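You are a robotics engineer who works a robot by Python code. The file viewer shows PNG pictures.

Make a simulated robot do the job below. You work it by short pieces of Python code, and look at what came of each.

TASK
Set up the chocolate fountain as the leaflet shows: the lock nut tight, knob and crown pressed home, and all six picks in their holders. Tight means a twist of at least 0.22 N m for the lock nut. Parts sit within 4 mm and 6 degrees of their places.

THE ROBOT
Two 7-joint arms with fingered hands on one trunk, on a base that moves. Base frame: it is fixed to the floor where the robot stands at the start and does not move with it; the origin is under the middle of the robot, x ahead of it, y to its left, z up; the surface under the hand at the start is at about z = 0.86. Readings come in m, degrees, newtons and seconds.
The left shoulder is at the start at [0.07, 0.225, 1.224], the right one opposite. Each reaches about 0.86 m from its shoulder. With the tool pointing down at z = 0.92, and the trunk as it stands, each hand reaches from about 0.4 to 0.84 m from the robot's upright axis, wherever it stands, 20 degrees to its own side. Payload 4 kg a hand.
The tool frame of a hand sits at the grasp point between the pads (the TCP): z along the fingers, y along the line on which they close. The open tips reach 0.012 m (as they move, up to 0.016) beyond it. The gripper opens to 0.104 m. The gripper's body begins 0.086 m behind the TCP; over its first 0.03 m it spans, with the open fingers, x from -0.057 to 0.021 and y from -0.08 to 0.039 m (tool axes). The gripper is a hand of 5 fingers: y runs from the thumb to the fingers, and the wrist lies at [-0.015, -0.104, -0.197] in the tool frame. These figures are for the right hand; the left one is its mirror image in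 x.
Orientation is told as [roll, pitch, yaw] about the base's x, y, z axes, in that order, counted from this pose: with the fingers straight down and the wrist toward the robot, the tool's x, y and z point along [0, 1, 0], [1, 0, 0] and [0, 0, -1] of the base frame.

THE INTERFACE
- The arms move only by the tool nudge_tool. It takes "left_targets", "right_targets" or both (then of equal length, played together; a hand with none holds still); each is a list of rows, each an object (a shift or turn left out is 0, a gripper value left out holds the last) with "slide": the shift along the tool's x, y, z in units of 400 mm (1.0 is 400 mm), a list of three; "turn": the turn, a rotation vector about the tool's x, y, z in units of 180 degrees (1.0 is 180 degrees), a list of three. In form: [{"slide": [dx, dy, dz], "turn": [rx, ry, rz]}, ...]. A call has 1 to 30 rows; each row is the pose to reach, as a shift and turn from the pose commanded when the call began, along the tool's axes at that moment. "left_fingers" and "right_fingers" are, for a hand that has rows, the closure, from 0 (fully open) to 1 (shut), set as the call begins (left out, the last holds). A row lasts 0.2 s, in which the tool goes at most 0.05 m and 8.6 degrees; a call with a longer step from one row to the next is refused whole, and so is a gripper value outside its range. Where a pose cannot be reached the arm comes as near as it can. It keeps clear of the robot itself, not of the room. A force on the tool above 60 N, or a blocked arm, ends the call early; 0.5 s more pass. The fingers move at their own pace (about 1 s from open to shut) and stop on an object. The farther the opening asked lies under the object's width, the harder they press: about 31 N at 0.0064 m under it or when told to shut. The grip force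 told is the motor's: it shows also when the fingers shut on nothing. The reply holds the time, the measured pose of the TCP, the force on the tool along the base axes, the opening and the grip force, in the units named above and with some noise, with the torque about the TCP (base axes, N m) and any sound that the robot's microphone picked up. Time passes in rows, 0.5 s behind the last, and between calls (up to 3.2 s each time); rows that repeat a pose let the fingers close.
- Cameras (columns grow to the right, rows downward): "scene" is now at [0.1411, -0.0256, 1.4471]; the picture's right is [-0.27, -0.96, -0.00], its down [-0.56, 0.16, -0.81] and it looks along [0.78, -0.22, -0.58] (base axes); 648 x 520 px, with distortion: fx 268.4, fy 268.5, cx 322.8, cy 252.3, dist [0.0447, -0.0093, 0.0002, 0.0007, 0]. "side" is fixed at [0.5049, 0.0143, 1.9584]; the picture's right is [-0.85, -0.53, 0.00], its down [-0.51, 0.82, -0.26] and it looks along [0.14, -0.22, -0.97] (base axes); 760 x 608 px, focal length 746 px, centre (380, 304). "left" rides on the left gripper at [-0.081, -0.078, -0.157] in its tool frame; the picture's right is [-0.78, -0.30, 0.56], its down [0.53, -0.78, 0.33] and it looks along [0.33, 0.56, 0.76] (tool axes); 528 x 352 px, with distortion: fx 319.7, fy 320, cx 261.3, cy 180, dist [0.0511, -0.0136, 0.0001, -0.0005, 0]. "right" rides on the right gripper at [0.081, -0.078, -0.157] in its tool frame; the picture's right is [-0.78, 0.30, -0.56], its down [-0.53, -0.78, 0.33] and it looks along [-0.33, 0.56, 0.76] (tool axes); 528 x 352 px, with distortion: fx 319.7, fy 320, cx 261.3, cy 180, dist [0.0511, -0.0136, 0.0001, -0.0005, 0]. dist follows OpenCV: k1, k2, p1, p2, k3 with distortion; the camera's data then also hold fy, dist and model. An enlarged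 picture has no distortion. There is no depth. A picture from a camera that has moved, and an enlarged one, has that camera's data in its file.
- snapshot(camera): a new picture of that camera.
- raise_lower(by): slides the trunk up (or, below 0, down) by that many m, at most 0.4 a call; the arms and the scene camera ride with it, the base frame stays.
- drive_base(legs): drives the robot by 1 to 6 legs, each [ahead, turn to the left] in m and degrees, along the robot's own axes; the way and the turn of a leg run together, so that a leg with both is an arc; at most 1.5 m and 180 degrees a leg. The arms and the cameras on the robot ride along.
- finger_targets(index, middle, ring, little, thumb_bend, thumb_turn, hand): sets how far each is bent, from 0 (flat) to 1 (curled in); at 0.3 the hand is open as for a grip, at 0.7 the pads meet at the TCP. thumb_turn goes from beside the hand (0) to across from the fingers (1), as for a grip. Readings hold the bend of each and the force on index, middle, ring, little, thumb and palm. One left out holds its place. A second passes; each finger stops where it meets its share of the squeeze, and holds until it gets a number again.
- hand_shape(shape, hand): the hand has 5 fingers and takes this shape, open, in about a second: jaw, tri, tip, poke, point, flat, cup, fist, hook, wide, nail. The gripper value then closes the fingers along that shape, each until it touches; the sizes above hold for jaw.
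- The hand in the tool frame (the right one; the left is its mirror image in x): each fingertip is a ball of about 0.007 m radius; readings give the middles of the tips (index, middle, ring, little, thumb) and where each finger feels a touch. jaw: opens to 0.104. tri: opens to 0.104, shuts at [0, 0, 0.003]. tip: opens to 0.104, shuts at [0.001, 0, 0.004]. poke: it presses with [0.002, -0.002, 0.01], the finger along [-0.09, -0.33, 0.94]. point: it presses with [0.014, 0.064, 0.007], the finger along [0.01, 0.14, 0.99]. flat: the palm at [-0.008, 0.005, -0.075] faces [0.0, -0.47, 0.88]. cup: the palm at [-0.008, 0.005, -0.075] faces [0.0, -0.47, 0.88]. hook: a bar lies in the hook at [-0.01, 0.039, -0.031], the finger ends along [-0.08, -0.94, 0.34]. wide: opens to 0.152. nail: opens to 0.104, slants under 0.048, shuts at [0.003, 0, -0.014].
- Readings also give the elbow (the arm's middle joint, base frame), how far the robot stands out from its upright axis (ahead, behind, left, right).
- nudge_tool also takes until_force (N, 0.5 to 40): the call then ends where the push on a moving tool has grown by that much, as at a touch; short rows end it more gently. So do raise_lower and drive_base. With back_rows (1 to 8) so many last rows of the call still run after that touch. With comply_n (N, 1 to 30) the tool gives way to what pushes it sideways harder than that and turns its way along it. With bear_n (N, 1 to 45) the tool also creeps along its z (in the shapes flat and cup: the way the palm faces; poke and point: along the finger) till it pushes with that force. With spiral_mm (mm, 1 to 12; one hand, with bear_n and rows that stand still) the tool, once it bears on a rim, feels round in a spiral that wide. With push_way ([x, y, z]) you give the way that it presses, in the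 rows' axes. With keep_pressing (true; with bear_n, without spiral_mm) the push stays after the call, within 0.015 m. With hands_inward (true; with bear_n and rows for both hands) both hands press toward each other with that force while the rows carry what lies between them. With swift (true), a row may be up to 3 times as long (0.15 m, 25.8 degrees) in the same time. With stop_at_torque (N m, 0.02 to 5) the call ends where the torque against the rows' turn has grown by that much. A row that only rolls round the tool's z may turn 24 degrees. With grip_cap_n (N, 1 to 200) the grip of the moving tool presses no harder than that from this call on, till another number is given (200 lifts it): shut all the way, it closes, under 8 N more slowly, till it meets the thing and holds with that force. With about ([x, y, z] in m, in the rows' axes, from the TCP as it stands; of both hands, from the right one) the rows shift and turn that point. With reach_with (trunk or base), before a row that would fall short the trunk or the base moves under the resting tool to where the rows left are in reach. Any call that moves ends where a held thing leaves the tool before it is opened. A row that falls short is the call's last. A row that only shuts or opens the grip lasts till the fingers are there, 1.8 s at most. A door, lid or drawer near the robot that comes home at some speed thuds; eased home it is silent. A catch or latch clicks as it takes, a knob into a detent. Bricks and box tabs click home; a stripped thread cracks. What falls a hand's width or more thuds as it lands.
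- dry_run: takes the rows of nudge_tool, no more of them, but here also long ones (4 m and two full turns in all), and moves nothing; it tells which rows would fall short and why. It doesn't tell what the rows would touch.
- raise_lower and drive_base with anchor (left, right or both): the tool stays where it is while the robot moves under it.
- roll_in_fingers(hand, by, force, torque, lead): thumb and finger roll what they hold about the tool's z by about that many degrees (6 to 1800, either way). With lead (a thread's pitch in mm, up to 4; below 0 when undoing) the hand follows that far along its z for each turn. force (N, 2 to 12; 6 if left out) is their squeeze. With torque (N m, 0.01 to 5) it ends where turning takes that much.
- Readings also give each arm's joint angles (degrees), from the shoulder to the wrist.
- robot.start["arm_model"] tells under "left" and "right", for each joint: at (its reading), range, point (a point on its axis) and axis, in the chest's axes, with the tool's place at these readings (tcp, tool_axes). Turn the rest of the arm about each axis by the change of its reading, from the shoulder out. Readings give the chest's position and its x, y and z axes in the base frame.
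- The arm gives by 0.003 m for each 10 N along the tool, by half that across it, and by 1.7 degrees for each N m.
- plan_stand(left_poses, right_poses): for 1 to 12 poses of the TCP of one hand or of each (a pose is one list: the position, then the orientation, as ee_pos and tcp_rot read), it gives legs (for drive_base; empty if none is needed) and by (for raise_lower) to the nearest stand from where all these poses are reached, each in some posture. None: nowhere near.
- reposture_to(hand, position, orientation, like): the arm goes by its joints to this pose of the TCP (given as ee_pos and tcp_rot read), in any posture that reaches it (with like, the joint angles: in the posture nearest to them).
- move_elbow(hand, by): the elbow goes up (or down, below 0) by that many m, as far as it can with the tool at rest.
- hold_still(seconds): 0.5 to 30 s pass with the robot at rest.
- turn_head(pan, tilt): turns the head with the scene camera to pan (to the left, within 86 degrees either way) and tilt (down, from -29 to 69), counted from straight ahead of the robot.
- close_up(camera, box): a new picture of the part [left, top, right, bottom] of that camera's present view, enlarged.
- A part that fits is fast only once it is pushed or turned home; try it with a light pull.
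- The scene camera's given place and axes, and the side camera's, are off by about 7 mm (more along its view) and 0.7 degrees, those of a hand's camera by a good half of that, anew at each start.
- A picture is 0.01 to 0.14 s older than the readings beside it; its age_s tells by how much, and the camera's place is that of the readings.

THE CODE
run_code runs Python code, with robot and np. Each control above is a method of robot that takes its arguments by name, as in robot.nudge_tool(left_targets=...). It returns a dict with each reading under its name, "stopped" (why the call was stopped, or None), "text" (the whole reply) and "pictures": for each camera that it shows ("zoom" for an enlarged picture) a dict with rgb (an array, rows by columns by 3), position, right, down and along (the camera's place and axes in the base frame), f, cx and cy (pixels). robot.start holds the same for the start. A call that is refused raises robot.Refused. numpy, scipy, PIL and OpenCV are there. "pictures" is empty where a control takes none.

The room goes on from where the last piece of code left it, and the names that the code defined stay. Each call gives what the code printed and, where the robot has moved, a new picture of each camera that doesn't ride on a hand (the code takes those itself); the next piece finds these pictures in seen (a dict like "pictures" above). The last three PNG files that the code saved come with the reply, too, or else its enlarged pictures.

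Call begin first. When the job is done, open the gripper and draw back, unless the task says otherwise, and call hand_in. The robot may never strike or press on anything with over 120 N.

Request:
begin()

```text
The code runs in /workdir/runs/start0.
time: 0.0
left_ee_pos: [0.5813, 0.1867, 1.0985]
left_tcp_rot: [0.0, 0.0, 0.0]
left_wrist_force: [-0.5, -0.1, 0.8]
left_ft_torque: [-0.02, -0.02, 0.04]
left_width: 0.1037
left_gripper_force: 0.1
left_shape: jaw
left_bend: [0.3, 0.3, 0.3, 0.3, 0.3, 0.97]
left_finger forces: [0.0, 0.1, 0.1, 0.0, 0.0, 0.0]
left_fingertips: [[-0.0066, 0.0584, 0.0032], [0.0113, 0.0589, 0.0038], [0.0277, 0.0589, -0.0003], [0.0435, 0.0571, -0.0188], [-0.0003, -0.0592, 0.0019]]
left_joint angles: [52.7, 17.2, -19.0, 106.8, 23.2, -114.9, 25.0]
left_elbow: [0.3343, 0.3179, 1.0473]
right_ee_pos: [0.3488, -0.4855, 1.0128]
right_tcp_rot: [0.0, 0.0, -0.1]
right_wrist_force: [-0.3, -0.1, -0.8]
right_ft_torque: [0.0, 0.0, 0.02]
right_width: 0.1037
right_gripper_force: 0.0
right_shape: jaw
right_bend: [0.3, 0.3, 0.3, 0.3, 0.3, 0.97]
right_finger forces: [0.0, 0.0, 0.1, 0.0, 0.1, 0.0]
right_fingertips: [[0.006, 0.0581, 0.0021], [-0.011, 0.0598, 0.0044], [-0.0283, 0.0588, 0.0002], [-0.0431, 0.0568, -0.0197], [-0.0003, -0.0594, 0.0015]]
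right_joint angles: [-20.3, 45.7, 53.4, 126.1, 65.2, -93.9, -1.8]
right_elbow: [0.0033, -0.4718, 1.0163]
trunk travel left (down, up): [-0.719, 0.221]
robot x, y, heading: [0.0037, 0.0006, 0.1]
stands out: [0.657, 0.27, 0.385, 0.554]
chest position: [0.0006, 0.0004, 1.2235]
chest axes: [[1.0, 0.0, -0.0001], [0.0, 1.0, 0.0001], [0.0001, -0.0001, 1.0]]
head pan, tilt: [-15.8, 35.5]
at 0 s; pictures: scene, side
```

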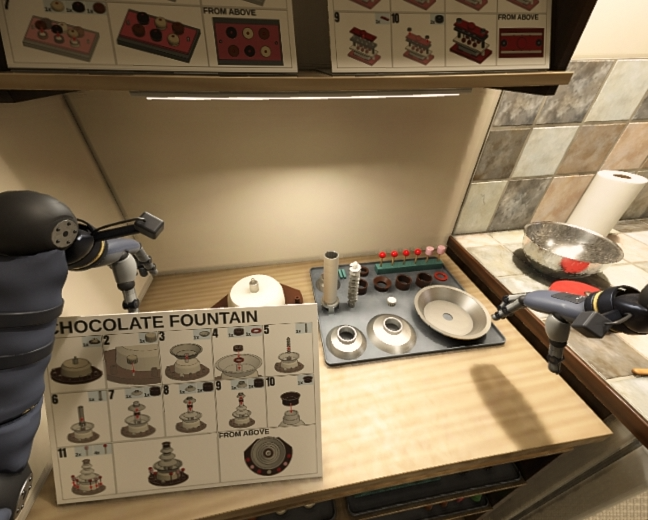

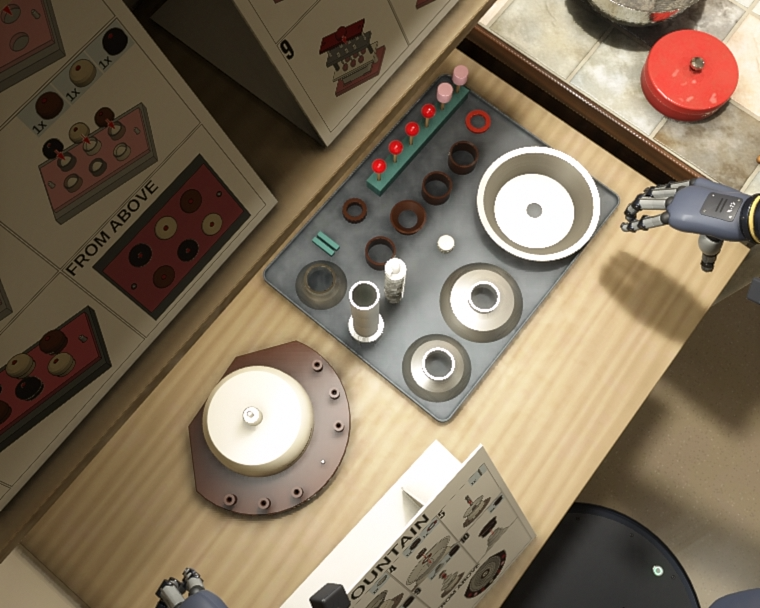

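```python
from PIL import Image
import os
def save(p, name):
    Image.fromarray(np.asarray(p['rgb']).astype(np.uint8)).save(name)
def cu(cam, box, name=None):
    r = robot.close_up(camera=cam, box=box)
    p = r['pictures']['zoom']
    if name: save(p, name)
    return p
p=cu('scene',[40,300,330,510],'a.png'); print(p['rgb'].shape, p.keys())
p=cu('scene',[45,320,165,410],'b.png')
p=cu('scene',[155,315,275,405],'c.png')
print(robot.start.keys())
print(robot.start['arm_model'])
```

```text
(520, 648, 3) dict_keys(['position', 'right', 'down', 'along', 'f', 'cx', 'cy', 'age_s', 'rgb'])
dict_keys(['stopped', 'text', 'time', 'left_ee_pos', 'left_tcp_rot', 'left_wrist_force', 'left_ft_torque', 'left_width', 'left_gripper_force', 'left_shape', 'left_bend', 'left_finger forces', 'left_fingertips', 'left_joint angles', 'left_elbow', 'right_ee_pos', 'right_tcp_rot', 'right_wrist_force', 'right_ft_torque', 'right_width', 'right_gripper_force', 'right_shape', 'right_bend', 'right_finger forces', 'right_fingertips', 'right_joint angles', 'right_elbow', 'trunk travel left (down, up)', 'robot x, y, heading', 'stands out', 'chest position', 'chest axes', 'head pan, tilt', 'pictures', 'arm_model'])
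{'left': {'at': [52.68, 17.23, -18.99, 106.78, 23.24, -114.94, 25.0], 'range': [[-66.0, 170.0], [-23.0, 147.0], [-147.0, 147.0], [2.0, 144.0], [-164.0, 164.0], [-115.0, 115.0], [-172.0, 172.0]], 'point': [[0.0698, 0.1551, 0.0001], [0.0698, 0.2251, 0.0001], [0.145, 0.2545, -0.0573], [0.3335, 0.3167, -0.1771], [0.3918, 0.2826, -0.1018], [0.4767, 0.2018, 0.0734], [0.5098, 0.2018, 0.0295]], 'axis': [[0.0, -1.0, 0.0001], [0.6062, 0.0001, 0.7953], [-0.7596, -0.2962, 0.579], [0.0255, -0.9031, -0.4286], [-0.403, 0.383, -0.8312], [-0.3375, -0.9064, -0.2541], [-0.6015, 0.0, 0.7989]], 'slides': [False, False, False, False, False, False, False], 'tcp': [0.5811, 0.1868, -0.1238], 'tool_axes': [[-0.0002, 1.0, -0.0001], [1.0, 0.0002, -0.0004], [-0.0004, -0.0001, -1.0]]}, 'right': {'at': [-20.27, 45.71, 53.35, 126.11, 65.25, -93.89, -1.77], 'range': [[-66.0, 170.0], [-23.0, 147.0], [-147.0, 147.0], [2.0, 144.0], [-164.0, 164.0], [-115.0, 115.0], [-172.0, 172.0]], 'point': [[0.0698, -0.1549, 0.0001], [0.0698, -0.2249, 0.0001], [0.0459, -0.2957, -0.0647], [0.0052, -0.4723, -0.2094], [0.0852, -0.4935, -0.1512], [0.2445, -0.5, -0.0132], [0.2776, -0.5, -0.0571]], 'axis': [[0.0, -1.0, 0.0001], [-0.9381, 0.0, 0.3463], [-0.2418, -0.7159, -0.655], [-0.6048, -0.4167, 0.6787], [0.7555, -0.0307, 0.6544], [-0.0245, -0.9995, -0.0186], [0.6019, 0.0001, -0.7986]], 'slides': [False, False, False, False, False, False, False], 'tcp': [0.3489, -0.485, -0.2104], 'tool_axes': [[-0.0002, 1.0, 0.0], [1.0, 0.0002, 0.0001], [0.0001, 0.0, -1.0]]}}
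at 0 s; pictures: a.png, b.png, c.png
```

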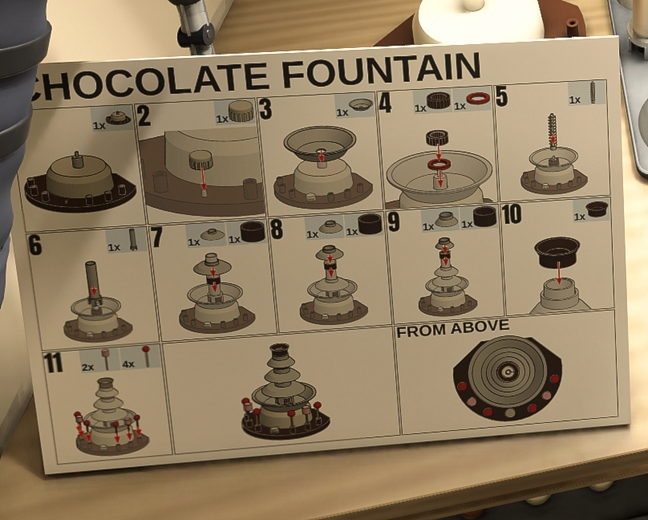

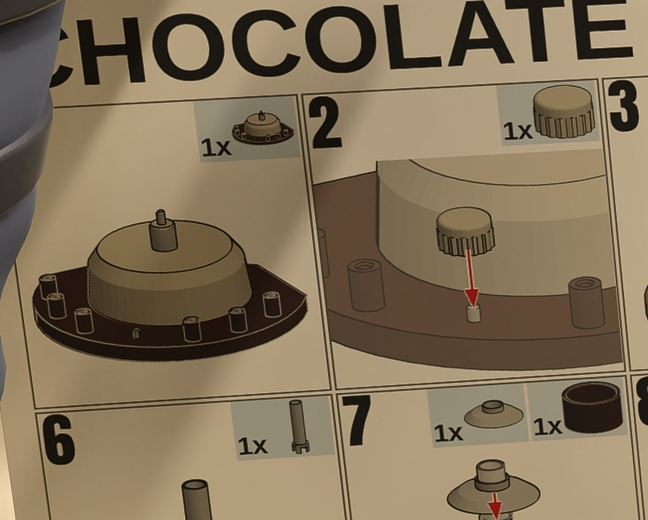

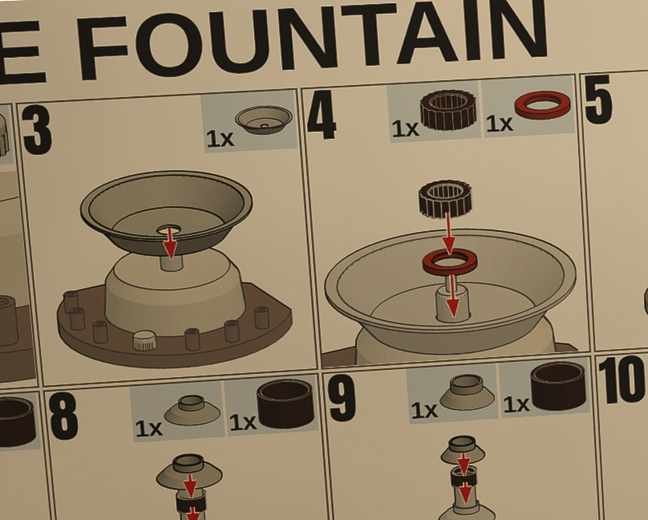

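```python
p=cu('scene',[215,315,325,420],'a.png')
p=cu('scene',[50,385,165,500],'b.png')
p=cu('scene',[155,375,275,465],'c.png')
```

```text
at 0 s; pictures: a.png, b.png, c.png
```

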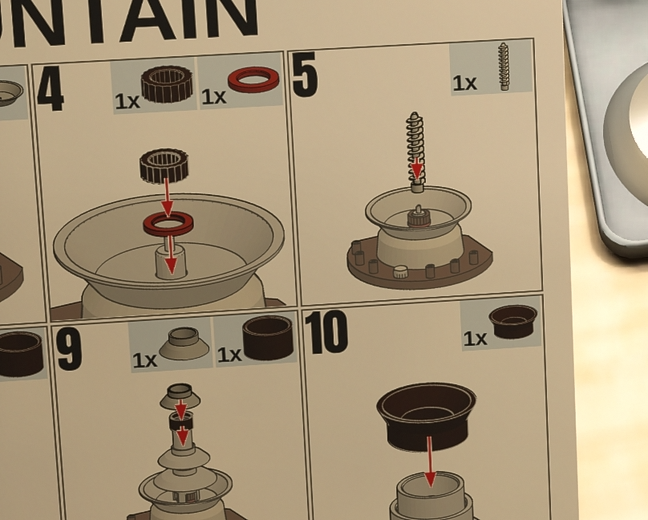

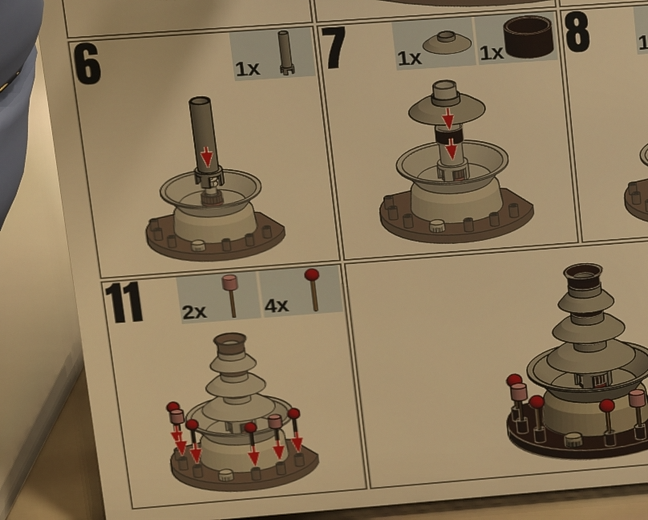

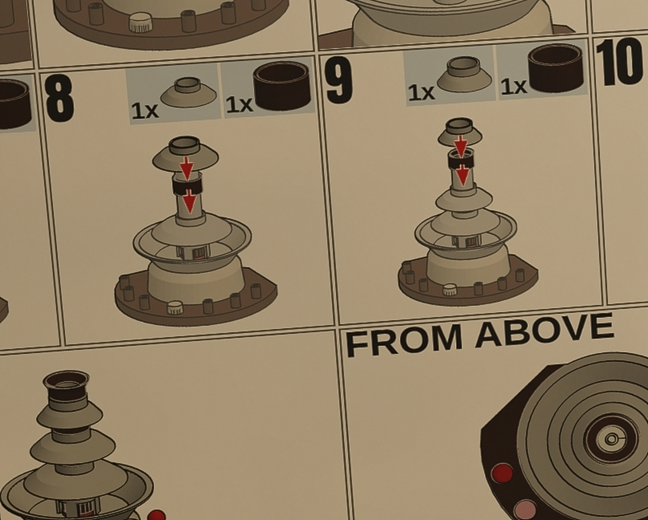

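```python
p=cu('scene',[215,420,320,490],'a.png')
p=cu('scene',[130,430,210,495],'b.png')
p=cu('scene',[305,225,510,375],'c.png')
```

```text
at 0 s; pictures: a.png, b.png, c.png
```

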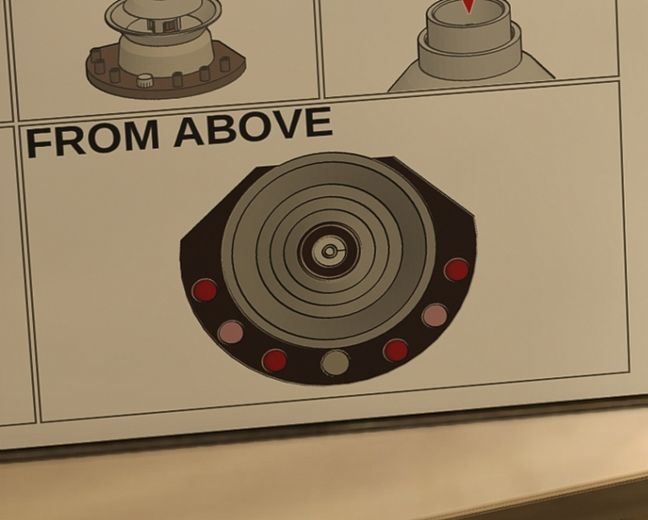

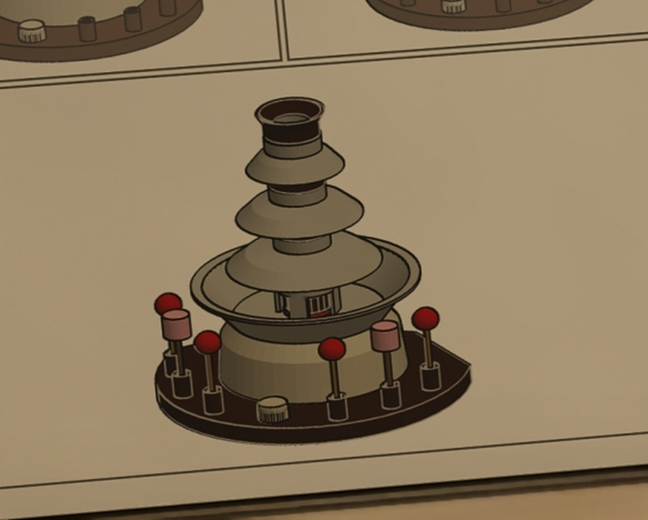

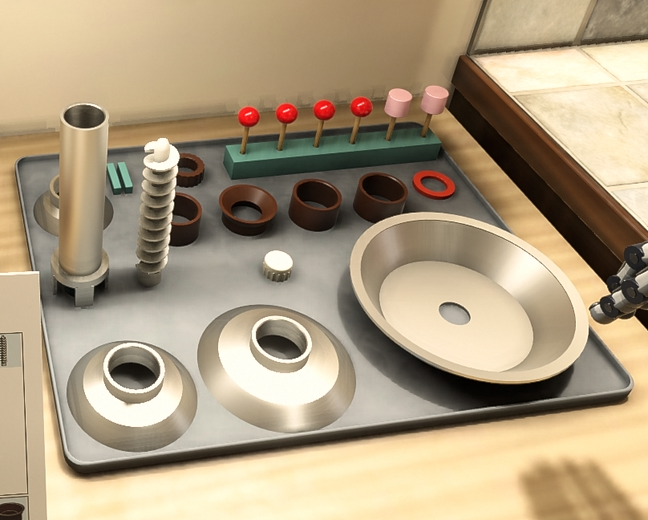

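```python
p=cu('side',[170,325,390,525],'a.png')
p=cu('side',[320,50,520,250],'b.png')
p=cu('side',[280,220,540,420],'c.png')
```

```text
at 0 s; pictures: a.png, b.png, c.png
```

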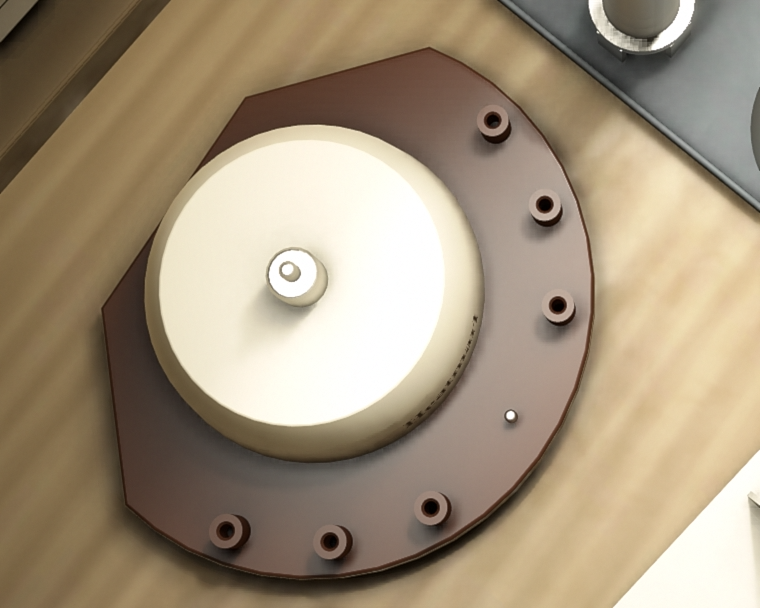

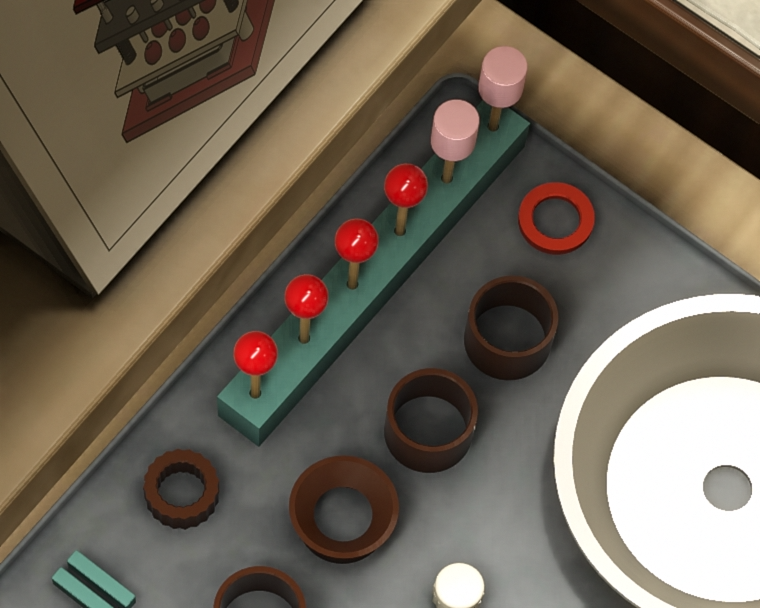

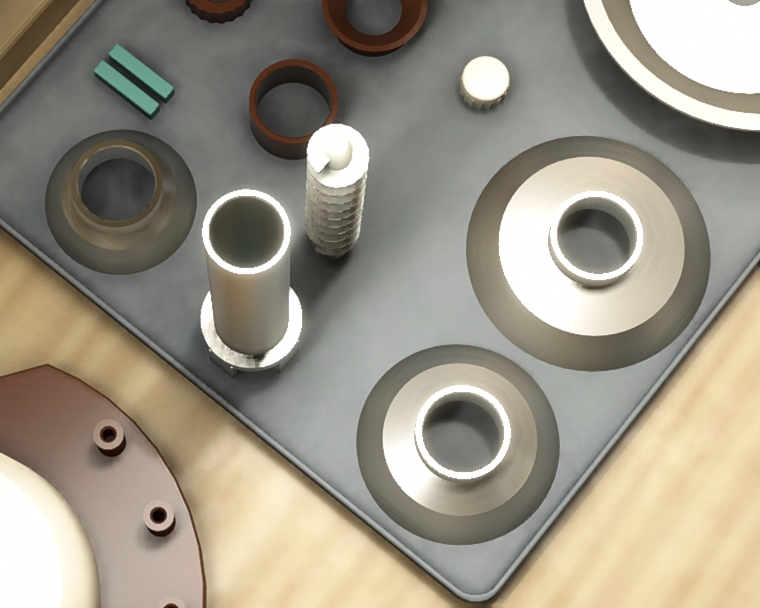

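```python
import cv2
from scipy.spatial.transform import Rotation as Rot
np.set_printoptions(precision=4, suppress=True, linewidth=150)
def ray(p,u,v):
    f=p['f']; fy=p.get('fy',f)
    if p.get('dist') is not None and np.any(p['dist']):
        K=np.array([[f,0,p['cx']],[0,fy,p['cy']],[0,0,1.]])
        x,y=cv2.undistortPoints(np.array([[[u,v]]],float),K,np.array(p['dist'],float))[0,0]
    else:
        x=(u-p['cx'])/f; y=(v-p['cy'])/fy
    d=x*np.array(p['right'])+y*np.array(p['down'])+np.array(p['along'])
    return np.array(p['position'],float), d/np.linalg.norm(d)
def onz(p,u,v,z):
    o,d=ray(p,u,v); return o+d*(z-o[2])/d[2]
def proj(p,X):
    X=np.atleast_2d(X)-np.array(p['position'])
    c=np.stack([X@np.array(p['right']),X@np.array(p['down']),X@np.array(p['along'])],1)
    f=p['f']; fy=p.get('fy',f)
    K=np.array([[f,0,p['cx']],[0,fy,p['cy']],[0,0,1.]])
    d=np.array(p['dist'],float) if p.get('dist') is not None else np.zeros(5)
    return cv2.projectPoints(c,np.zeros(3),np.zeros(3),K,d)[0][:,0]
def tri(*obs):
    A=np.zeros((3,3));b=np.zeros(3);rs=[]
    for p,u,v in obs:
        o,d=ray(p,u,v);M=np.eye(3)-np.outer(d,d);A+=M;b+=M@o;rs.append((o,d,M))
    X=np.linalg.solve(A,b)
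    return X,np.array([np.linalg.norm(M@(X-o)) for o,d,M in rs])
S0=robot.start['pictures']['side']; C0=robot.start['pictures']['scene']
print({k:v for k,v in S0.items() if k!='rgb'}); print({k:v for k,v in C0.items() if k!='rgb'})
zs=cu('scene',[305,225,510,375]); zb=cu('side',[320,50,520,250]); zc=cu('side',[280,220,540,420]); za=cu('side',[170,325,390,525])
for n,a,b in [('pick1',(249,116),(zb,255,353)),('pick4',(362,106),(zb,405,185)),('pink2top',(435,91),(zb,503,66)),('washer',(434,183),(zb,556,215)),('bowlhole',(454,313),(zb,727,487)),('knob',(277,260),(zc,485,77)),('tubetop',(84,116),(zc,247,231)),('bigtier',(281,337),(zc,596,235)),('midtier',(134,366),(zc,462,431)),('crown',(247,203),(zb,344,506)),('sp2',(315,191),(zb,432,410)),('sp3',(381,186),(zb,512,317)),('nut',(186,164),(zb,181,484)),('augertop',(160,143),(zc,337,148))]:
    print(n,*tri((zs,*a),b))
zt=cu('scene',[200,255,320,325],'a.png')
zl=cu('side',[270,420,550,608],'b.png')
```

```text
{'position': array([0.5049, 0.0143, 1.9584]), 'right': array([-0.8464, -0.5325,  0.    ]), 'down': array([-0.5142,  0.8173, -0.26  ]), 'along': array([ 0.1385, -0.2201, -0.9656]), 'f': 746.4, 'cx': 380.0, 'cy': 304.0, 'age_s': 0.069}
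{'position': array([ 0.1411, -0.0256,  1.4471]), 'right': array([-0.2727, -0.9621, -0.0001]), 'down': array([-0.5589,  0.1585, -0.8139]), 'along': array([ 0.7831, -0.2219, -0.581 ]), 'f': 268.4, 'cx': 322.8, 'cy': 252.3, 'fy': 268.5, 'dist': array([ 0.0447, -0.0093,  0.0002,  0.0007,  0.    ]), 'model': 'radial', 'age_s': 0.049}
pick1 [ 0.7665 -0.4015  0.9338] [0.0022 0.0022]
pick4 [ 0.7515 -0.5204  0.9333] [0.0028 0.0028]
pink2top [ 0.7419 -0.5977  0.944 ] [0.002 0.002]
washer [ 0.6903 -0.5824  0.866 ] [0.0023 0.0023]
bowlhole [ 0.5374 -0.4953  0.8637] [0.0018 0.0018]
knob [ 0.6264 -0.3703  0.8762] [0.001 0.001]
tubetop [ 0.6576 -0.1927  1.0519] [0.0009 0.0009]
bigtier [ 0.5331 -0.3217  0.8941] [0.0016 0.0016]
midtier [ 0.5389 -0.1991  0.8935] [0.0013 0.0013]
crown [ 0.6962 -0.3729  0.8846] [0.0013 0.0013]
sp2 [ 0.6838 -0.4374  0.8951] [0.0014 0.0014]
sp3 [ 0.676  -0.5054  0.8919] [0.0017 0.0017]
nut [ 0.7738 -0.3416  0.8792] [0.002 0.002]
augertop [ 0.6497 -0.2551  1.018 ] [0.001 0.001]
at 0 s; pictures: a.png, b.png
```

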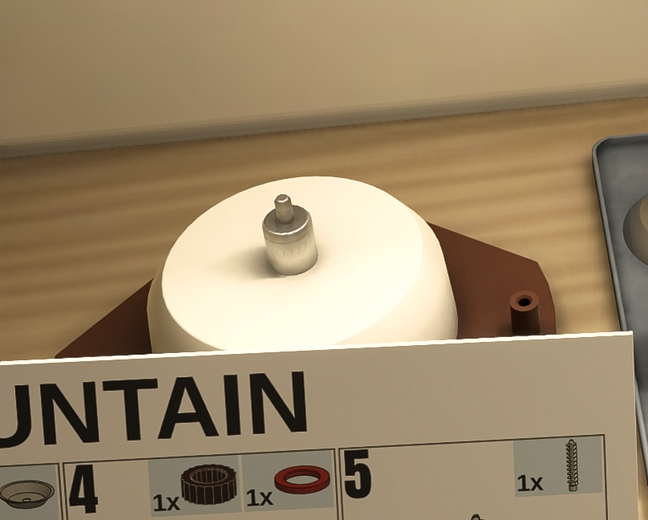

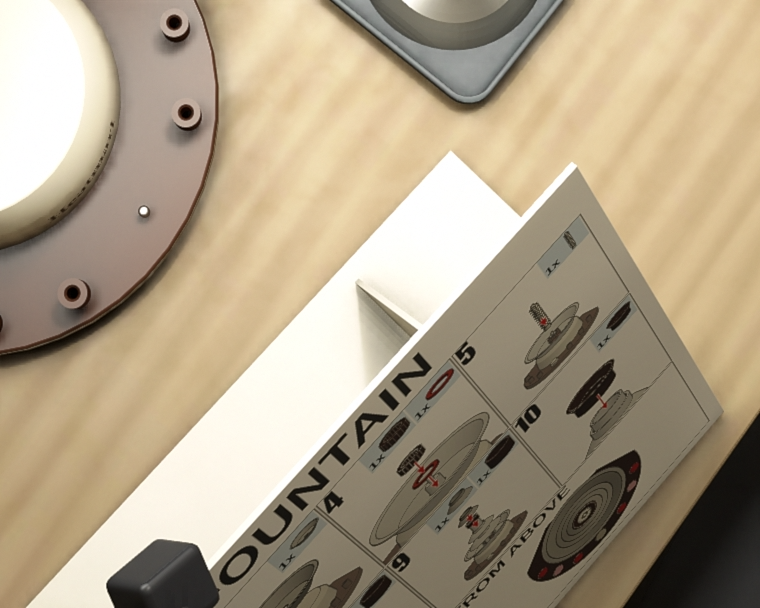

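```python
print('shaft top',*tri((zt,282,198),(za,288,269)))
print('boss top',*tri((zt,286,222),(za,291,274)))
print('holder R3',*tri((zt,524,301),(za,492,120)))
print('base corner',*tri((zt,538,262),(za,430,48)))
print('leaflet top right',*tri((zt,633,333),(zl,574,163)))
print('leaflet bot right',*tri((C0,322,477),(zl,722,412)))
print('leaf foot',onz(zl,450,152,0.865))
print('leaflet bot left', onz(C0,58,504,0.862))
for uv in [(492,120),(545,204),(558,305),(431,508),(331,541),(227,530)]:
    print(onz(za,*uv,0.90))
print('pin',onz(za,510,415,0.89))
# counter
for uv in [(612,434),(322,490),(448,245),(130,283)]: print('counter',onz(C0,*uv,0.86))
zsh=cu('scene',[0,0,648,200],'a.png')
l=robot.snapshot(camera='left'); save(l['pictures']['left'],'b.png')
r=robot.snapshot(camera='right'); save(r['pictures']['right'],'c.png')
```

```text
shaft top [0.7112 0.0067 0.9762] [0.0005 0.0005]
boss top [0.7124 0.0074 0.9596] [0.0008 0.0008]
holder R3 [ 0.6855 -0.1034  0.9005] [0.001 0.001]
base corner [ 0.7341 -0.1196  0.8795] [0.0014 0.0014]
leaflet top right [ 0.4445 -0.1013  1.1201] [0.0006 0.0006]
leaflet bot right [ 0.2965 -0.0676  0.8576] [0.0003 0.0003]
leaf foot [ 0.485  -0.1055  0.865 ]
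leaflet bot left [0.3827 0.344  0.862 ]
[ 0.6856 -0.1024  0.9   ]
[ 0.6426 -0.0824  0.9   ]
[ 0.6119 -0.0463  0.9   ]
[0.6109 0.0607 0.9   ]
[0.641  0.0967 0.9   ]
[0.6835 0.1178 0.9   ]
pin [0.6043 0.0072 0.89  ]
counter [ 0.2164 -0.6136  0.86  ]
counter [ 0.2799 -0.0633  0.86  ]
counter [ 0.847  -0.7297  0.86  ]
counter [0.9383 0.3886 0.86  ]
at 0 s; pictures: a.png, b.png, c.png
```

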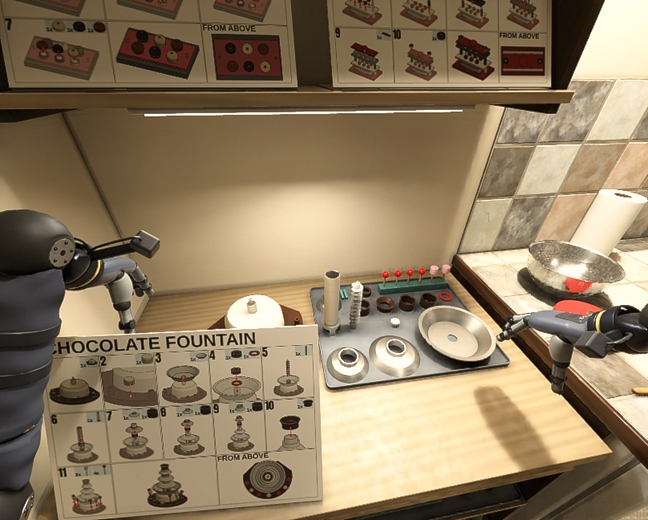

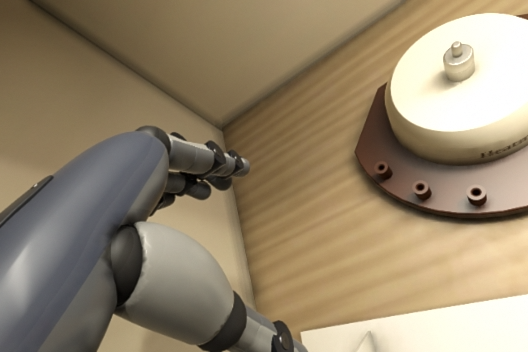

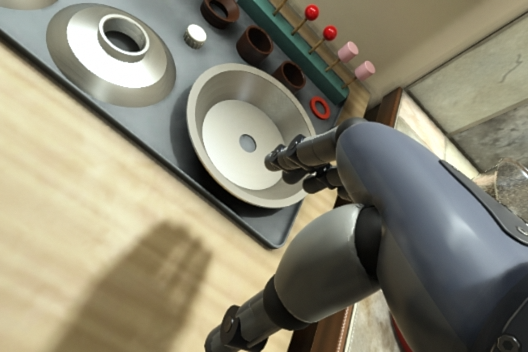

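```python
print('shelf leaflet corner',*tri((C0,296,72),(S0,277,203)))
print('shelf leaflet corner2',*tri((C0,332,72),(S0,327,146)))
for z in (1.36,1.38,1.40):
    print(z,[onz(S0,*uv,z) for uv in [(490,8),(240,290),(0,562)]], [onz(C0,*uv,z) for uv in [(570,73),(320,75),(0,75)]])
p=cu('side',[290,430,360,490],'a.png')
p=cu('scene',[340,255,420,315],'b.png')
p=cu('scene',[310,240,370,320],'c.png')
```

```text
shelf leaflet corner [ 0.6906 -0.1332  1.4266] [0.0005 0.0005]
shelf leaflet corner2 [ 0.6844 -0.1948  1.4259] [0.0013 0.0013]
1.36 [array([ 0.6559, -0.4177,  1.36  ]), array([ 0.6961, -0.0701,  1.36  ]), array([0.727 , 0.2034, 1.36  ])] [array([ 1.4745, -1.7636,  1.36  ]), array([ 2.0498, -0.5484,  1.36  ]), array([2.0098, 0.9853, 1.36  ])]
1.38 [array([ 0.6509, -0.4033,  1.38  ]), array([ 0.6897, -0.0673,  1.38  ]), array([0.7195, 0.1971, 1.38  ])] [array([ 1.1683, -1.3645,  1.38  ]), array([ 1.6115, -0.4283,  1.38  ]), array([1.5807, 0.7532, 1.38  ])]
1.4 [array([ 0.6458, -0.3888,  1.4   ]), array([ 0.6833, -0.0645,  1.4   ]), array([0.7121, 0.1907, 1.4   ])] [array([ 0.8622, -0.9654,  1.4   ]), array([ 1.1732, -0.3083,  1.4   ]), array([1.1516, 0.5211, 1.4   ])]
at 0 s; pictures: a.png, b.png, c.png
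```

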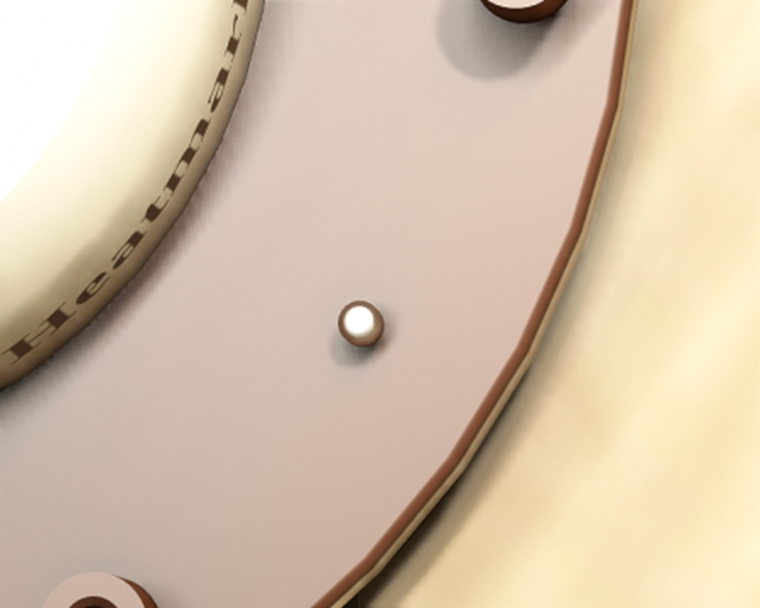

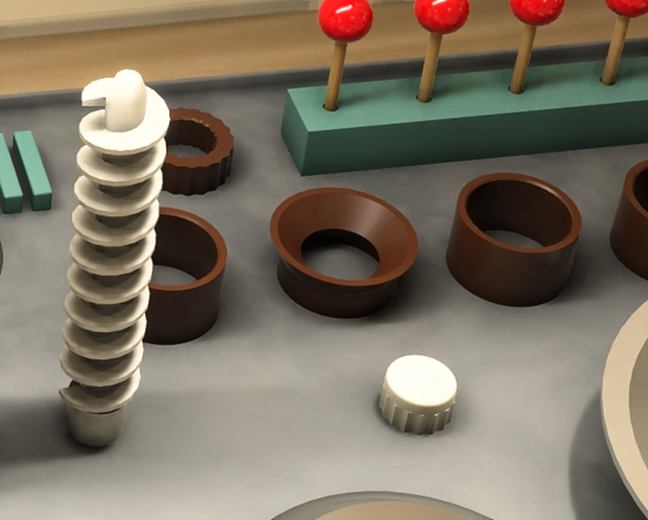

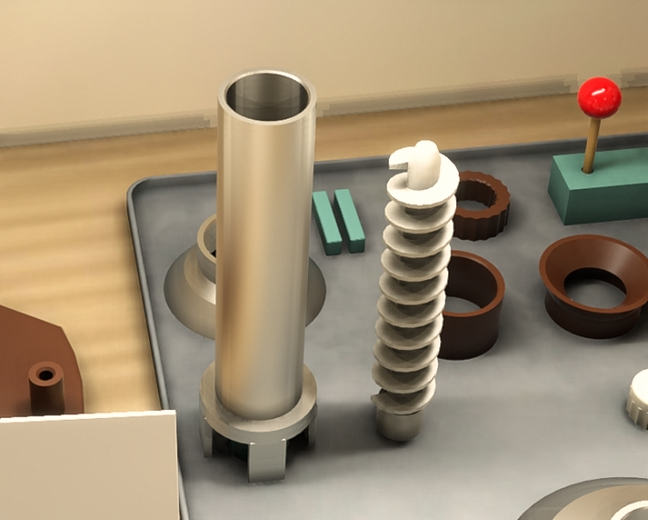

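```python
R0=np.array([[0,1,0],[1,0,0],[0,0,-1.]]).T
def rpy2R(r): return Rot.from_euler('xyz',r,degrees=True).as_matrix()@R0
def R2rpy(R): return Rot.from_matrix(R@R0.T).as_euler('xyz',degrees=True)
ST={'r':robot.start}
def upd(r):
    if 'right_ee_pos' in r: ST['r']=r
    return r
def pose(h='right',r=None):
    r=r or ST['r']; return np.array(r[h+'_ee_pos'],float), rpy2R(r[h+'_tcp_rot'])
def show(h='right',r=None,fing=False):
    r=r or ST['r']
    print(f"t={r['time']} {h} p={r[h+'_ee_pos']} rot={r[h+'_tcp_rot']} F={r[h+'_wrist_force']} T={r[h+'_ft_torque']} w={r[h+'_width']} g={r[h+'_gripper_force']} elbow={r[h+'_elbow']} stopped={r['stopped']}")
    if fing: print('   ff',r[h+'_finger forces'],'bend',r[h+'_bend'],'tips',r[h+'_fingertips'],'q',r[h+'_joint angles'])
    ex=[l for l in r['text'].split('\n') if not any(l.startswith(k) for k in ('time','left_','right_','trunk travel','robot x','stands out','chest','head pan'))]
    if any(e.strip() for e in ex): print('   >>',' | '.join(ex))
def rows_to(h,wps,step=0.025,astep=5.,ease=True,start=None):
    p0,Rs=start or pose(h); rows=[]; pa,Ra=p0,Rs
    for pb,Rb in wps:
        pb=pa if pb is None else np.array(pb,float); Rb=Ra if Rb is None else (Rb if np.ndim(Rb)==2 else rpy2R(Rb))
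        rv=Rot.from_matrix(Ra.T@Rb).as_rotvec()
        n=max(np.linalg.norm(pb-pa)/step,np.degrees(np.linalg.norm(rv))/astep)
        n=max(1,int(np.ceil(n*(1.3 if ease else 1))))
        for i in range(1,n+1):
            s=i/n
            if ease: s=0.5*s+0.5*(0.5-0.5*np.cos(np.pi*s))
            rows.append((pa+(pb-pa)*s, Ra@Rot.from_rotvec(rv*s).as_matrix()))
        pa,Ra=pb,Rb
    return rows
def rel(rows,p0,Rs):
    return [{'slide':(Rs.T@(p-p0)/0.4).tolist(),'turn':(Rot.from_matrix(Rs.T@R).as_rotvec()/np.pi).tolist()} for p,R in rows]
def path(h,wps,step=0.025,astep=5.,ease=True,quiet=False,**kw):
    rows=rows_to(h,wps,step,astep,ease); p0,Rs=pose(h)
    while rows:
        ch,rows=rows[:30],rows[30:]
        r=upd(robot.nudge_tool(**{h+'_targets':rel(ch,p0,Rs)},**kw))
        if r['stopped']: break
        p0,Rs=ch[-1]
    if not quiet or r['stopped']: show(h)
    return r
def go(h,p=None,R=None,**kw): return path(h,[(p,R)],**kw)
def mv(h,d,**kw): return go(h,pose(h)[0]+np.array(d,float),None,**kw)
def dry(h,wps):
    p0,Rs=pose(h); rows=[]; pa,Ra=p0,Rs
    for pb,Rb in wps:
        pa=pa if pb is None else np.array(pb,float); Ra=Ra if Rb is None else (Rb if np.ndim(Rb)==2 else rpy2R(Rb)); rows.append((pa,Ra))
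    return robot.dry_run(**{h+'_targets':rel(rows,p0,Rs)})
def snap(cam,name=None):
    r=robot.snapshot(camera=cam); p=r['pictures'][cam]
    if name: save(p,name)
    return p
AM=robot.start['arm_model']
def fk(h,q,chest=None,axes=None):
    m=AM[h]; T=np.eye(4); pts=[]; ax=[]
    for i in range(7):
        a=np.array(m['axis'][i]); a=a/np.linalg.norm(a); c=np.array(m['point'][i])
        pts.append(T[:3,:3]@c+T[:3,3]); ax.append(T[:3,:3]@a)
        R=Rot.from_rotvec(a*np.radians(q[i]-m['at'][i])).as_matrix()
        M=np.eye(4);M[:3,:3]=R;M[:3,3]=c-R@c; T=T@M
    p=T[:3,:3]@np.array(m['tcp'])+T[:3,3]; R=T[:3,:3]@np.array(m['tool_axes']).T
    chest=np.array(ST['r']['chest position']) if chest is None else np.array(chest)
    A=np.array(ST['r']['chest axes']).T if axes is None else axes
    return chest+A@p, A@R, chest+np.array(pts)@A.T, np.array(ax)@A.T
print([onz(zl,*uv,1.12) for uv in [(574,163),(200,549)]], [onz(C0,*uv,1.12) for uv in [(317,303),(60,316)]])
print(dry('left',[([0.581,0.187,1.2],None)])['text'])
r=mv('left',[0.01,0,0.07]); show('left',fing=True)
print(r['text'])
```

```text
[array([ 0.4445, -0.1007,  1.12  ]), array([0.4933, 0.1048, 1.12  ])] [array([ 0.4456, -0.1019,  1.12  ]), array([0.5303, 0.2842, 1.12  ])]
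every row is in reach
left fingertips at the last pose, as now bent (base frame): [[0.639, 0.181, 1.198], [0.64, 0.198, 1.197], [0.641, 0.215, 1.201], [0.638, 0.23, 1.22], [0.522, 0.187, 1.199]]
t=1.1 left p=[0.5851, 0.1858, 1.1233] rot=[0.0, 0.0, 0.0] F=[1.0, -0.2, -0.9] T=[0.03, -0.02, 0.0] w=0.1037 g=0.1 elbow=[0.3436, 0.3315, 1.0737] stopped=stopped in row 3 (left hand): the arm was blocked; the commanded pose is now the measured one
   >> left joints allow a turn about the tool's z of: [140.0, -140.0] | the left forearm leant on something, up to 18 N | stops so far: 1 | stopped in row 3 (left hand): the arm was blocked; the commanded pose is now the measured one
t=1.1 left p=[0.5851, 0.1858, 1.1233] rot=[0.0, 0.0, 0.0] F=[1.0, -0.2, -0.9] T=[0.03, -0.02, 0.0] w=0.1037 g=0.1 elbow=[0.3436, 0.3315, 1.0737] stopped=stopped in row 3 (left hand): the arm was blocked; the commanded pose is now the measured one
   ff [0.1, 0.1, 0.0, 0.1, 0.0, 0.0] bend [0.3, 0.3, 0.3, 0.3, 0.3, 0.97] tips [[-0.0066, 0.0584, 0.0032], [0.0113, 0.0589, 0.0038], [0.0277, 0.0589, -0.0003], [0.0435, 0.0571, -0.0188], [-0.0003, -0.0592, 0.0019]] q [58.0, 20.1, -22.5, 104.7, 28.6, -115.2, 28.8]
   >> left joints allow a turn about the tool's z of: [140.0, -140.0] | the left forearm leant on something, up to 18 N | stops so far: 1 | stopped in row 3 (left hand): the arm was blocked; the commanded pose is now the measured one
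time: 1.1
left_ee_pos: [0.5851, 0.1858, 1.1233]
left_tcp_rot: [0.0, 0.0, 0.0]
left_wrist_force: [1.0, -0.2, -0.9]
left_ft_torque: [0.03, -0.02, 0.0]
left_width: 0.1037
left_gripper_force: 0.1
left_shape: jaw
left_bend: [0.3, 0.3, 0.3, 0.3, 0.3, 0.97]
left_finger forces: [0.1, 0.1, 0.0, 0.1, 0.0, 0.0]
left_fingertips: [[-0.0066, 0.0584, 0.0032], [0.0113, 0.0589, 0.0038], [0.0277, 0.0589, -0.0003], [0.0435, 0.0571, -0.0188], [-0.0003, -0.0592, 0.0019]]
left_joint angles: [58.0, 20.1, -22.5, 104.7, 28.6, -115.2, 28.8]
left_elbow: [0.3436, 0.3315, 1.0737]
right_ee_pos: [0.3488, -0.486, 1.0124]
right_tcp_rot: [0.1, 0.0, -0.1]
right_wrist_force: [1.5, -0.6, 0.4]
right_ft_torque: [-0.02, 0.01, 0.0]
right_width: 0.1037
right_gripper_force: 0.1
right_shape: jaw
right_bend: [0.3, 0.3, 0.3, 0.3, 0.3, 0.97]
right_finger forces: [0.1, 0.0, 0.0, 0.0, 0.0, 0.1]
right_fingertips: [[0.006, 0.0581, 0.0021], [-0.011, 0.0598, 0.0044], [-0.0283, 0.0588, 0.0002], [-0.0431, 0.0568, -0.0197], [-0.0003, -0.0594, 0.0015]]
right_joint angles: [-20.2, 45.8, 53.4, 126.1, 65.3, -93.9, -1.7]
right_elbow: [0.008, -0.4724, 1.0116]
left joints allow a turn about the tool's z of: [140.0, -140.0]
the left forearm leant on something, up to 18 N
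trunk travel left (down, up): [-0.718, 0.222]
robot x, y, heading: [0.0037, 0.0006, 0.1]
stands out: [0.661, 0.27, 0.402, 0.555]
chest position: [0.0011, -0.0003, 1.2234]
chest axes: [[1.0, 0.0, -0.0001], [0.0, 1.0, 0.0005], [0.0001, -0.0005, 1.0]]
head pan, tilt: [-15.8, 35.5]
stops so far: 1
stopped in row 3 (left hand): the arm was blocked; the commanded pose is now the measured one
at 1 s; pictures: scene, side
```

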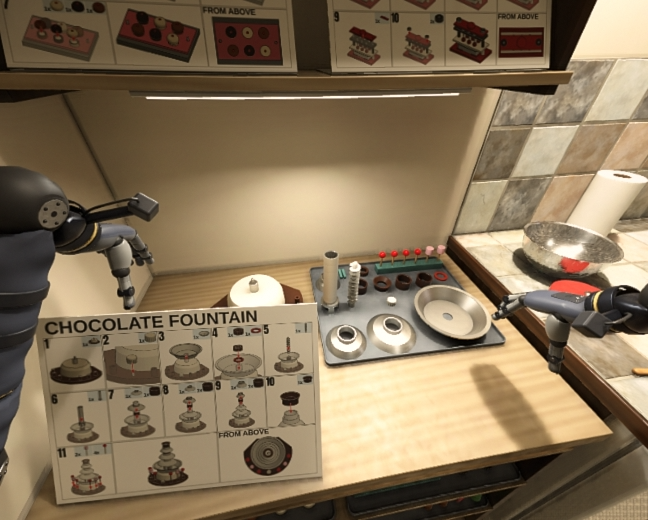

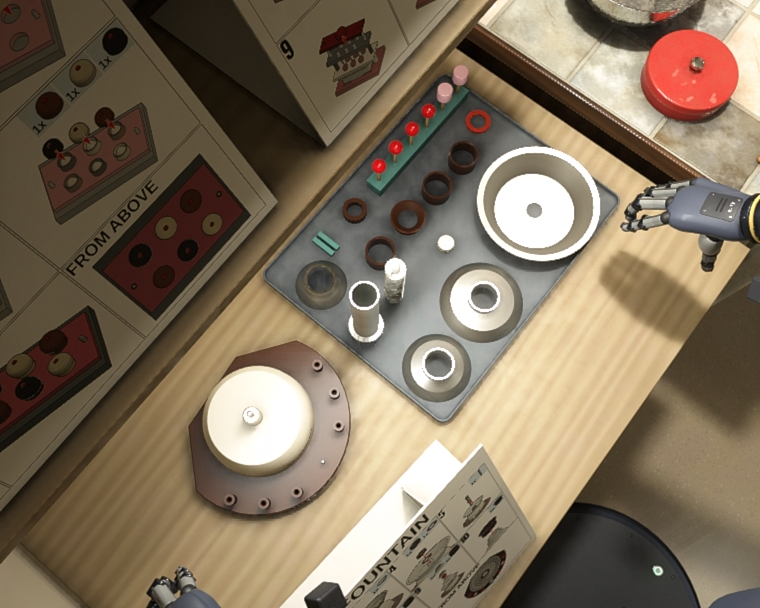

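```python
upd(robot.turn_head(pan=50,tilt=30)); CL=snap('scene','a.png')
upd(robot.turn_head(pan=-70,tilt=35)); CR=snap('scene','b.png')
upd(robot.turn_head(pan=0,tilt=65)); CD=snap('scene','c.png')
upd(robot.turn_head(pan=-10,tilt=35))
show('left')
```

```text
t=8.4 left p=[0.5851, 0.1859, 1.1231] rot=[0.0, 0.0, 0.0] F=[-1.4, 0.1, -0.2] T=[-0.01, 0.03, -0.02] w=0.1037 g=0.0 elbow=[0.3436, 0.3315, 1.0737] stopped=None
   >> stops so far: 1
at 8 s; pictures: scene, side, a.png, b.png, c.png
```

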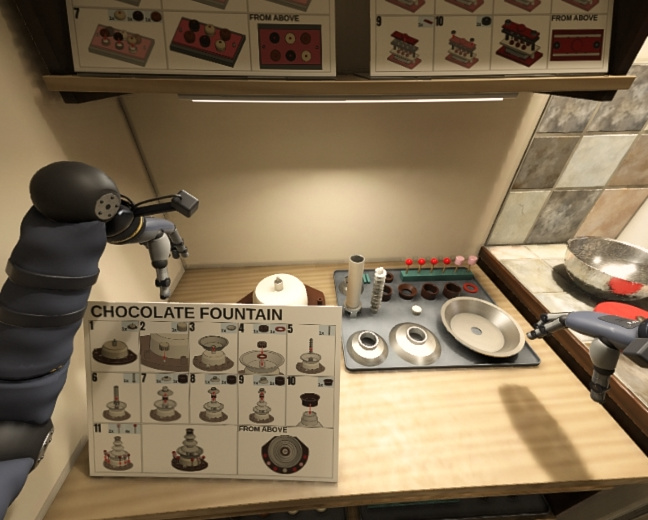

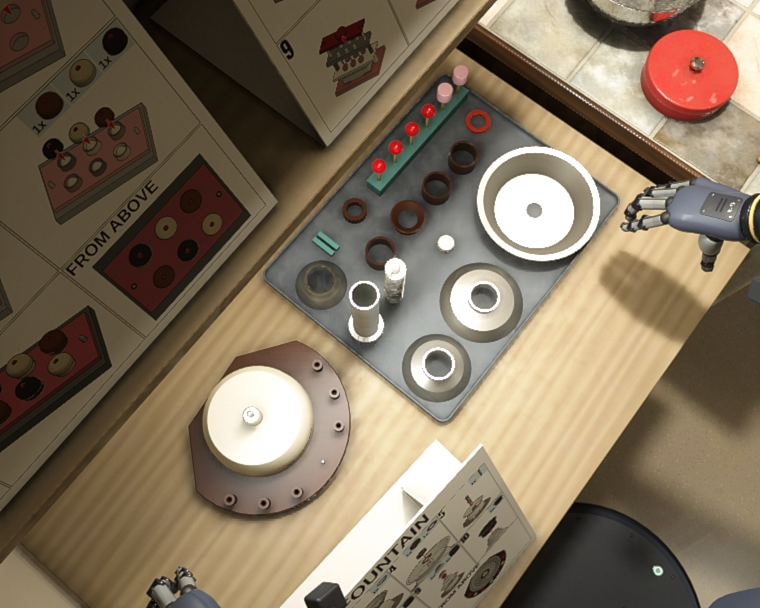

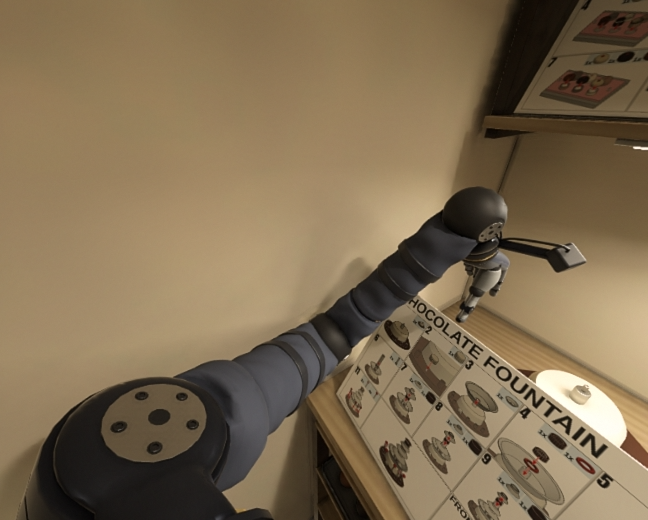

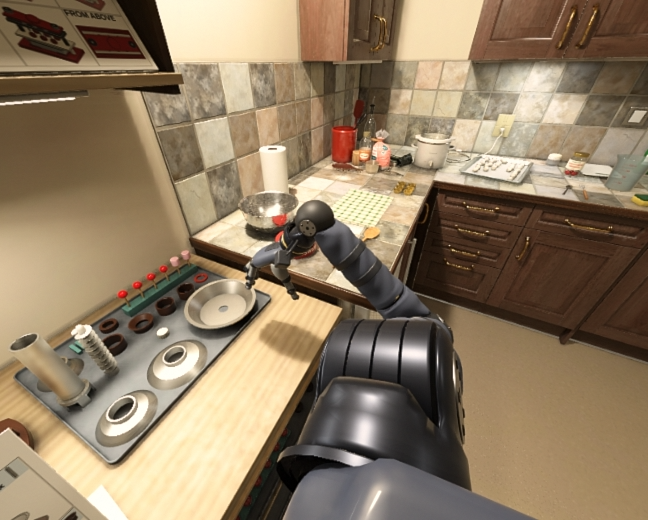

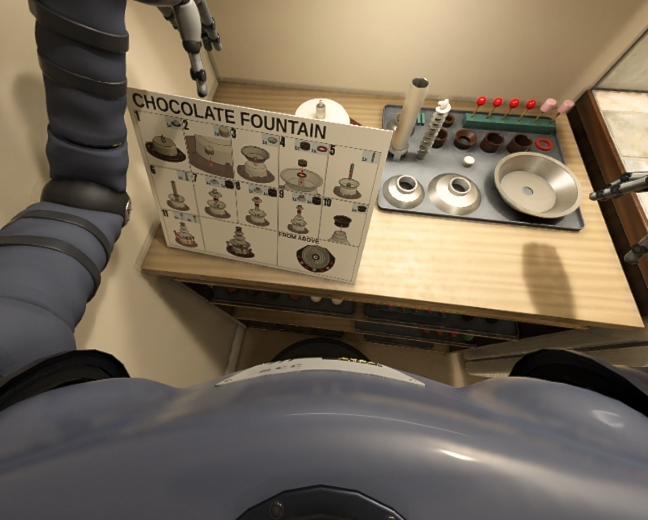

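```python
r=upd(robot.move_elbow(hand='left',by=-0.025)); show('left',fing=True); print(r['stands out'])
for uv in [(141,270),(643,326),(215,80),(585,92)]: print(onz(CD,*uv,0.858))
print('leaf TL',*tri((CD,127,88),(seen['scene'],39,318)) )
print('leaf TL',onz(CD,127,88,1.12),'BL',onz(CD,168,248,0.858))
for z in (0.2,0.3,0.4):
    print(z,[onz(S0,*uv,z)[:2] for uv in [(575,505),(640,517),(680,560),(697,605)]], onz(CD,320,338,z))
print('floor',onz(CD,240,325,0),onz(CD,462,355,0))
upd(robot.turn_head(pan=-86,tilt=55)); snap('scene','a.png')
upd(robot.turn_head(pan=86,tilt=40)); snap('scene','b.png')
upd(robot.turn_head(pan=-10,tilt=35))
```

```text
t=8.9 left p=[0.585, 0.1859, 1.1231] rot=[0.0, 0.0, 0.0] F=[-0.7, 0.2, -0.1] T=[-0.01, 0.0, 0.0] w=0.1037 g=0.0 elbow=[0.3436, 0.3315, 1.0737] stopped=None
   ff [0.0, 0.0, 0.0, 0.1, 0.0, 0.0] bend [0.3, 0.3, 0.3, 0.3, 0.3, 0.97] tips [[-0.0066, 0.0584, 0.0032], [0.0113, 0.0589, 0.0038], [0.0277, 0.0589, -0.0003], [0.0435, 0.0571, -0.0188], [-0.0003, -0.0592, 0.0019]] q [58.0, 20.0, -22.5, 104.7, 28.6, -115.2, 28.7]
   >> left hand out of reach, approached as far as the arm can: row 1 | stops so far: 1
[0.661, 0.27, 0.402, 0.555]
[0.3275 0.3907 0.858 ]
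[ 0.2146 -0.6125  0.858 ]
[0.9622 0.3375 0.858 ]
[ 0.8916 -0.771   0.858 ]
leaf TL [0.3136 0.1541 1.2813] [0.0139 0.0139]
leaf TL [0.5324 0.3089 1.12  ] BL [0.38   0.3469 0.858 ]
0.2 [array([ 0.1295, -0.2219]), array([-0.0076, -0.2772]), array([-0.1253, -0.2421]), array([-0.1987, -0.1773])] [0.2708 0.0126 0.2   ]
0.3 [array([ 0.1508, -0.2085]), array([ 0.0215, -0.2606]), array([-0.0895, -0.2275]), array([-0.1587, -0.1664])] [0.2579 0.0116 0.3   ]
0.4 [array([ 0.1722, -0.1951]), array([ 0.0507, -0.244 ]), array([-0.0537, -0.213 ]), array([-0.1187, -0.1555])] [0.2449 0.0105 0.4   ]
floor [0.3611 0.423  0.    ] [ 0.2237 -0.6713  0.    ]
at 16 s; pictures: scene, side, a.png, b.png
```

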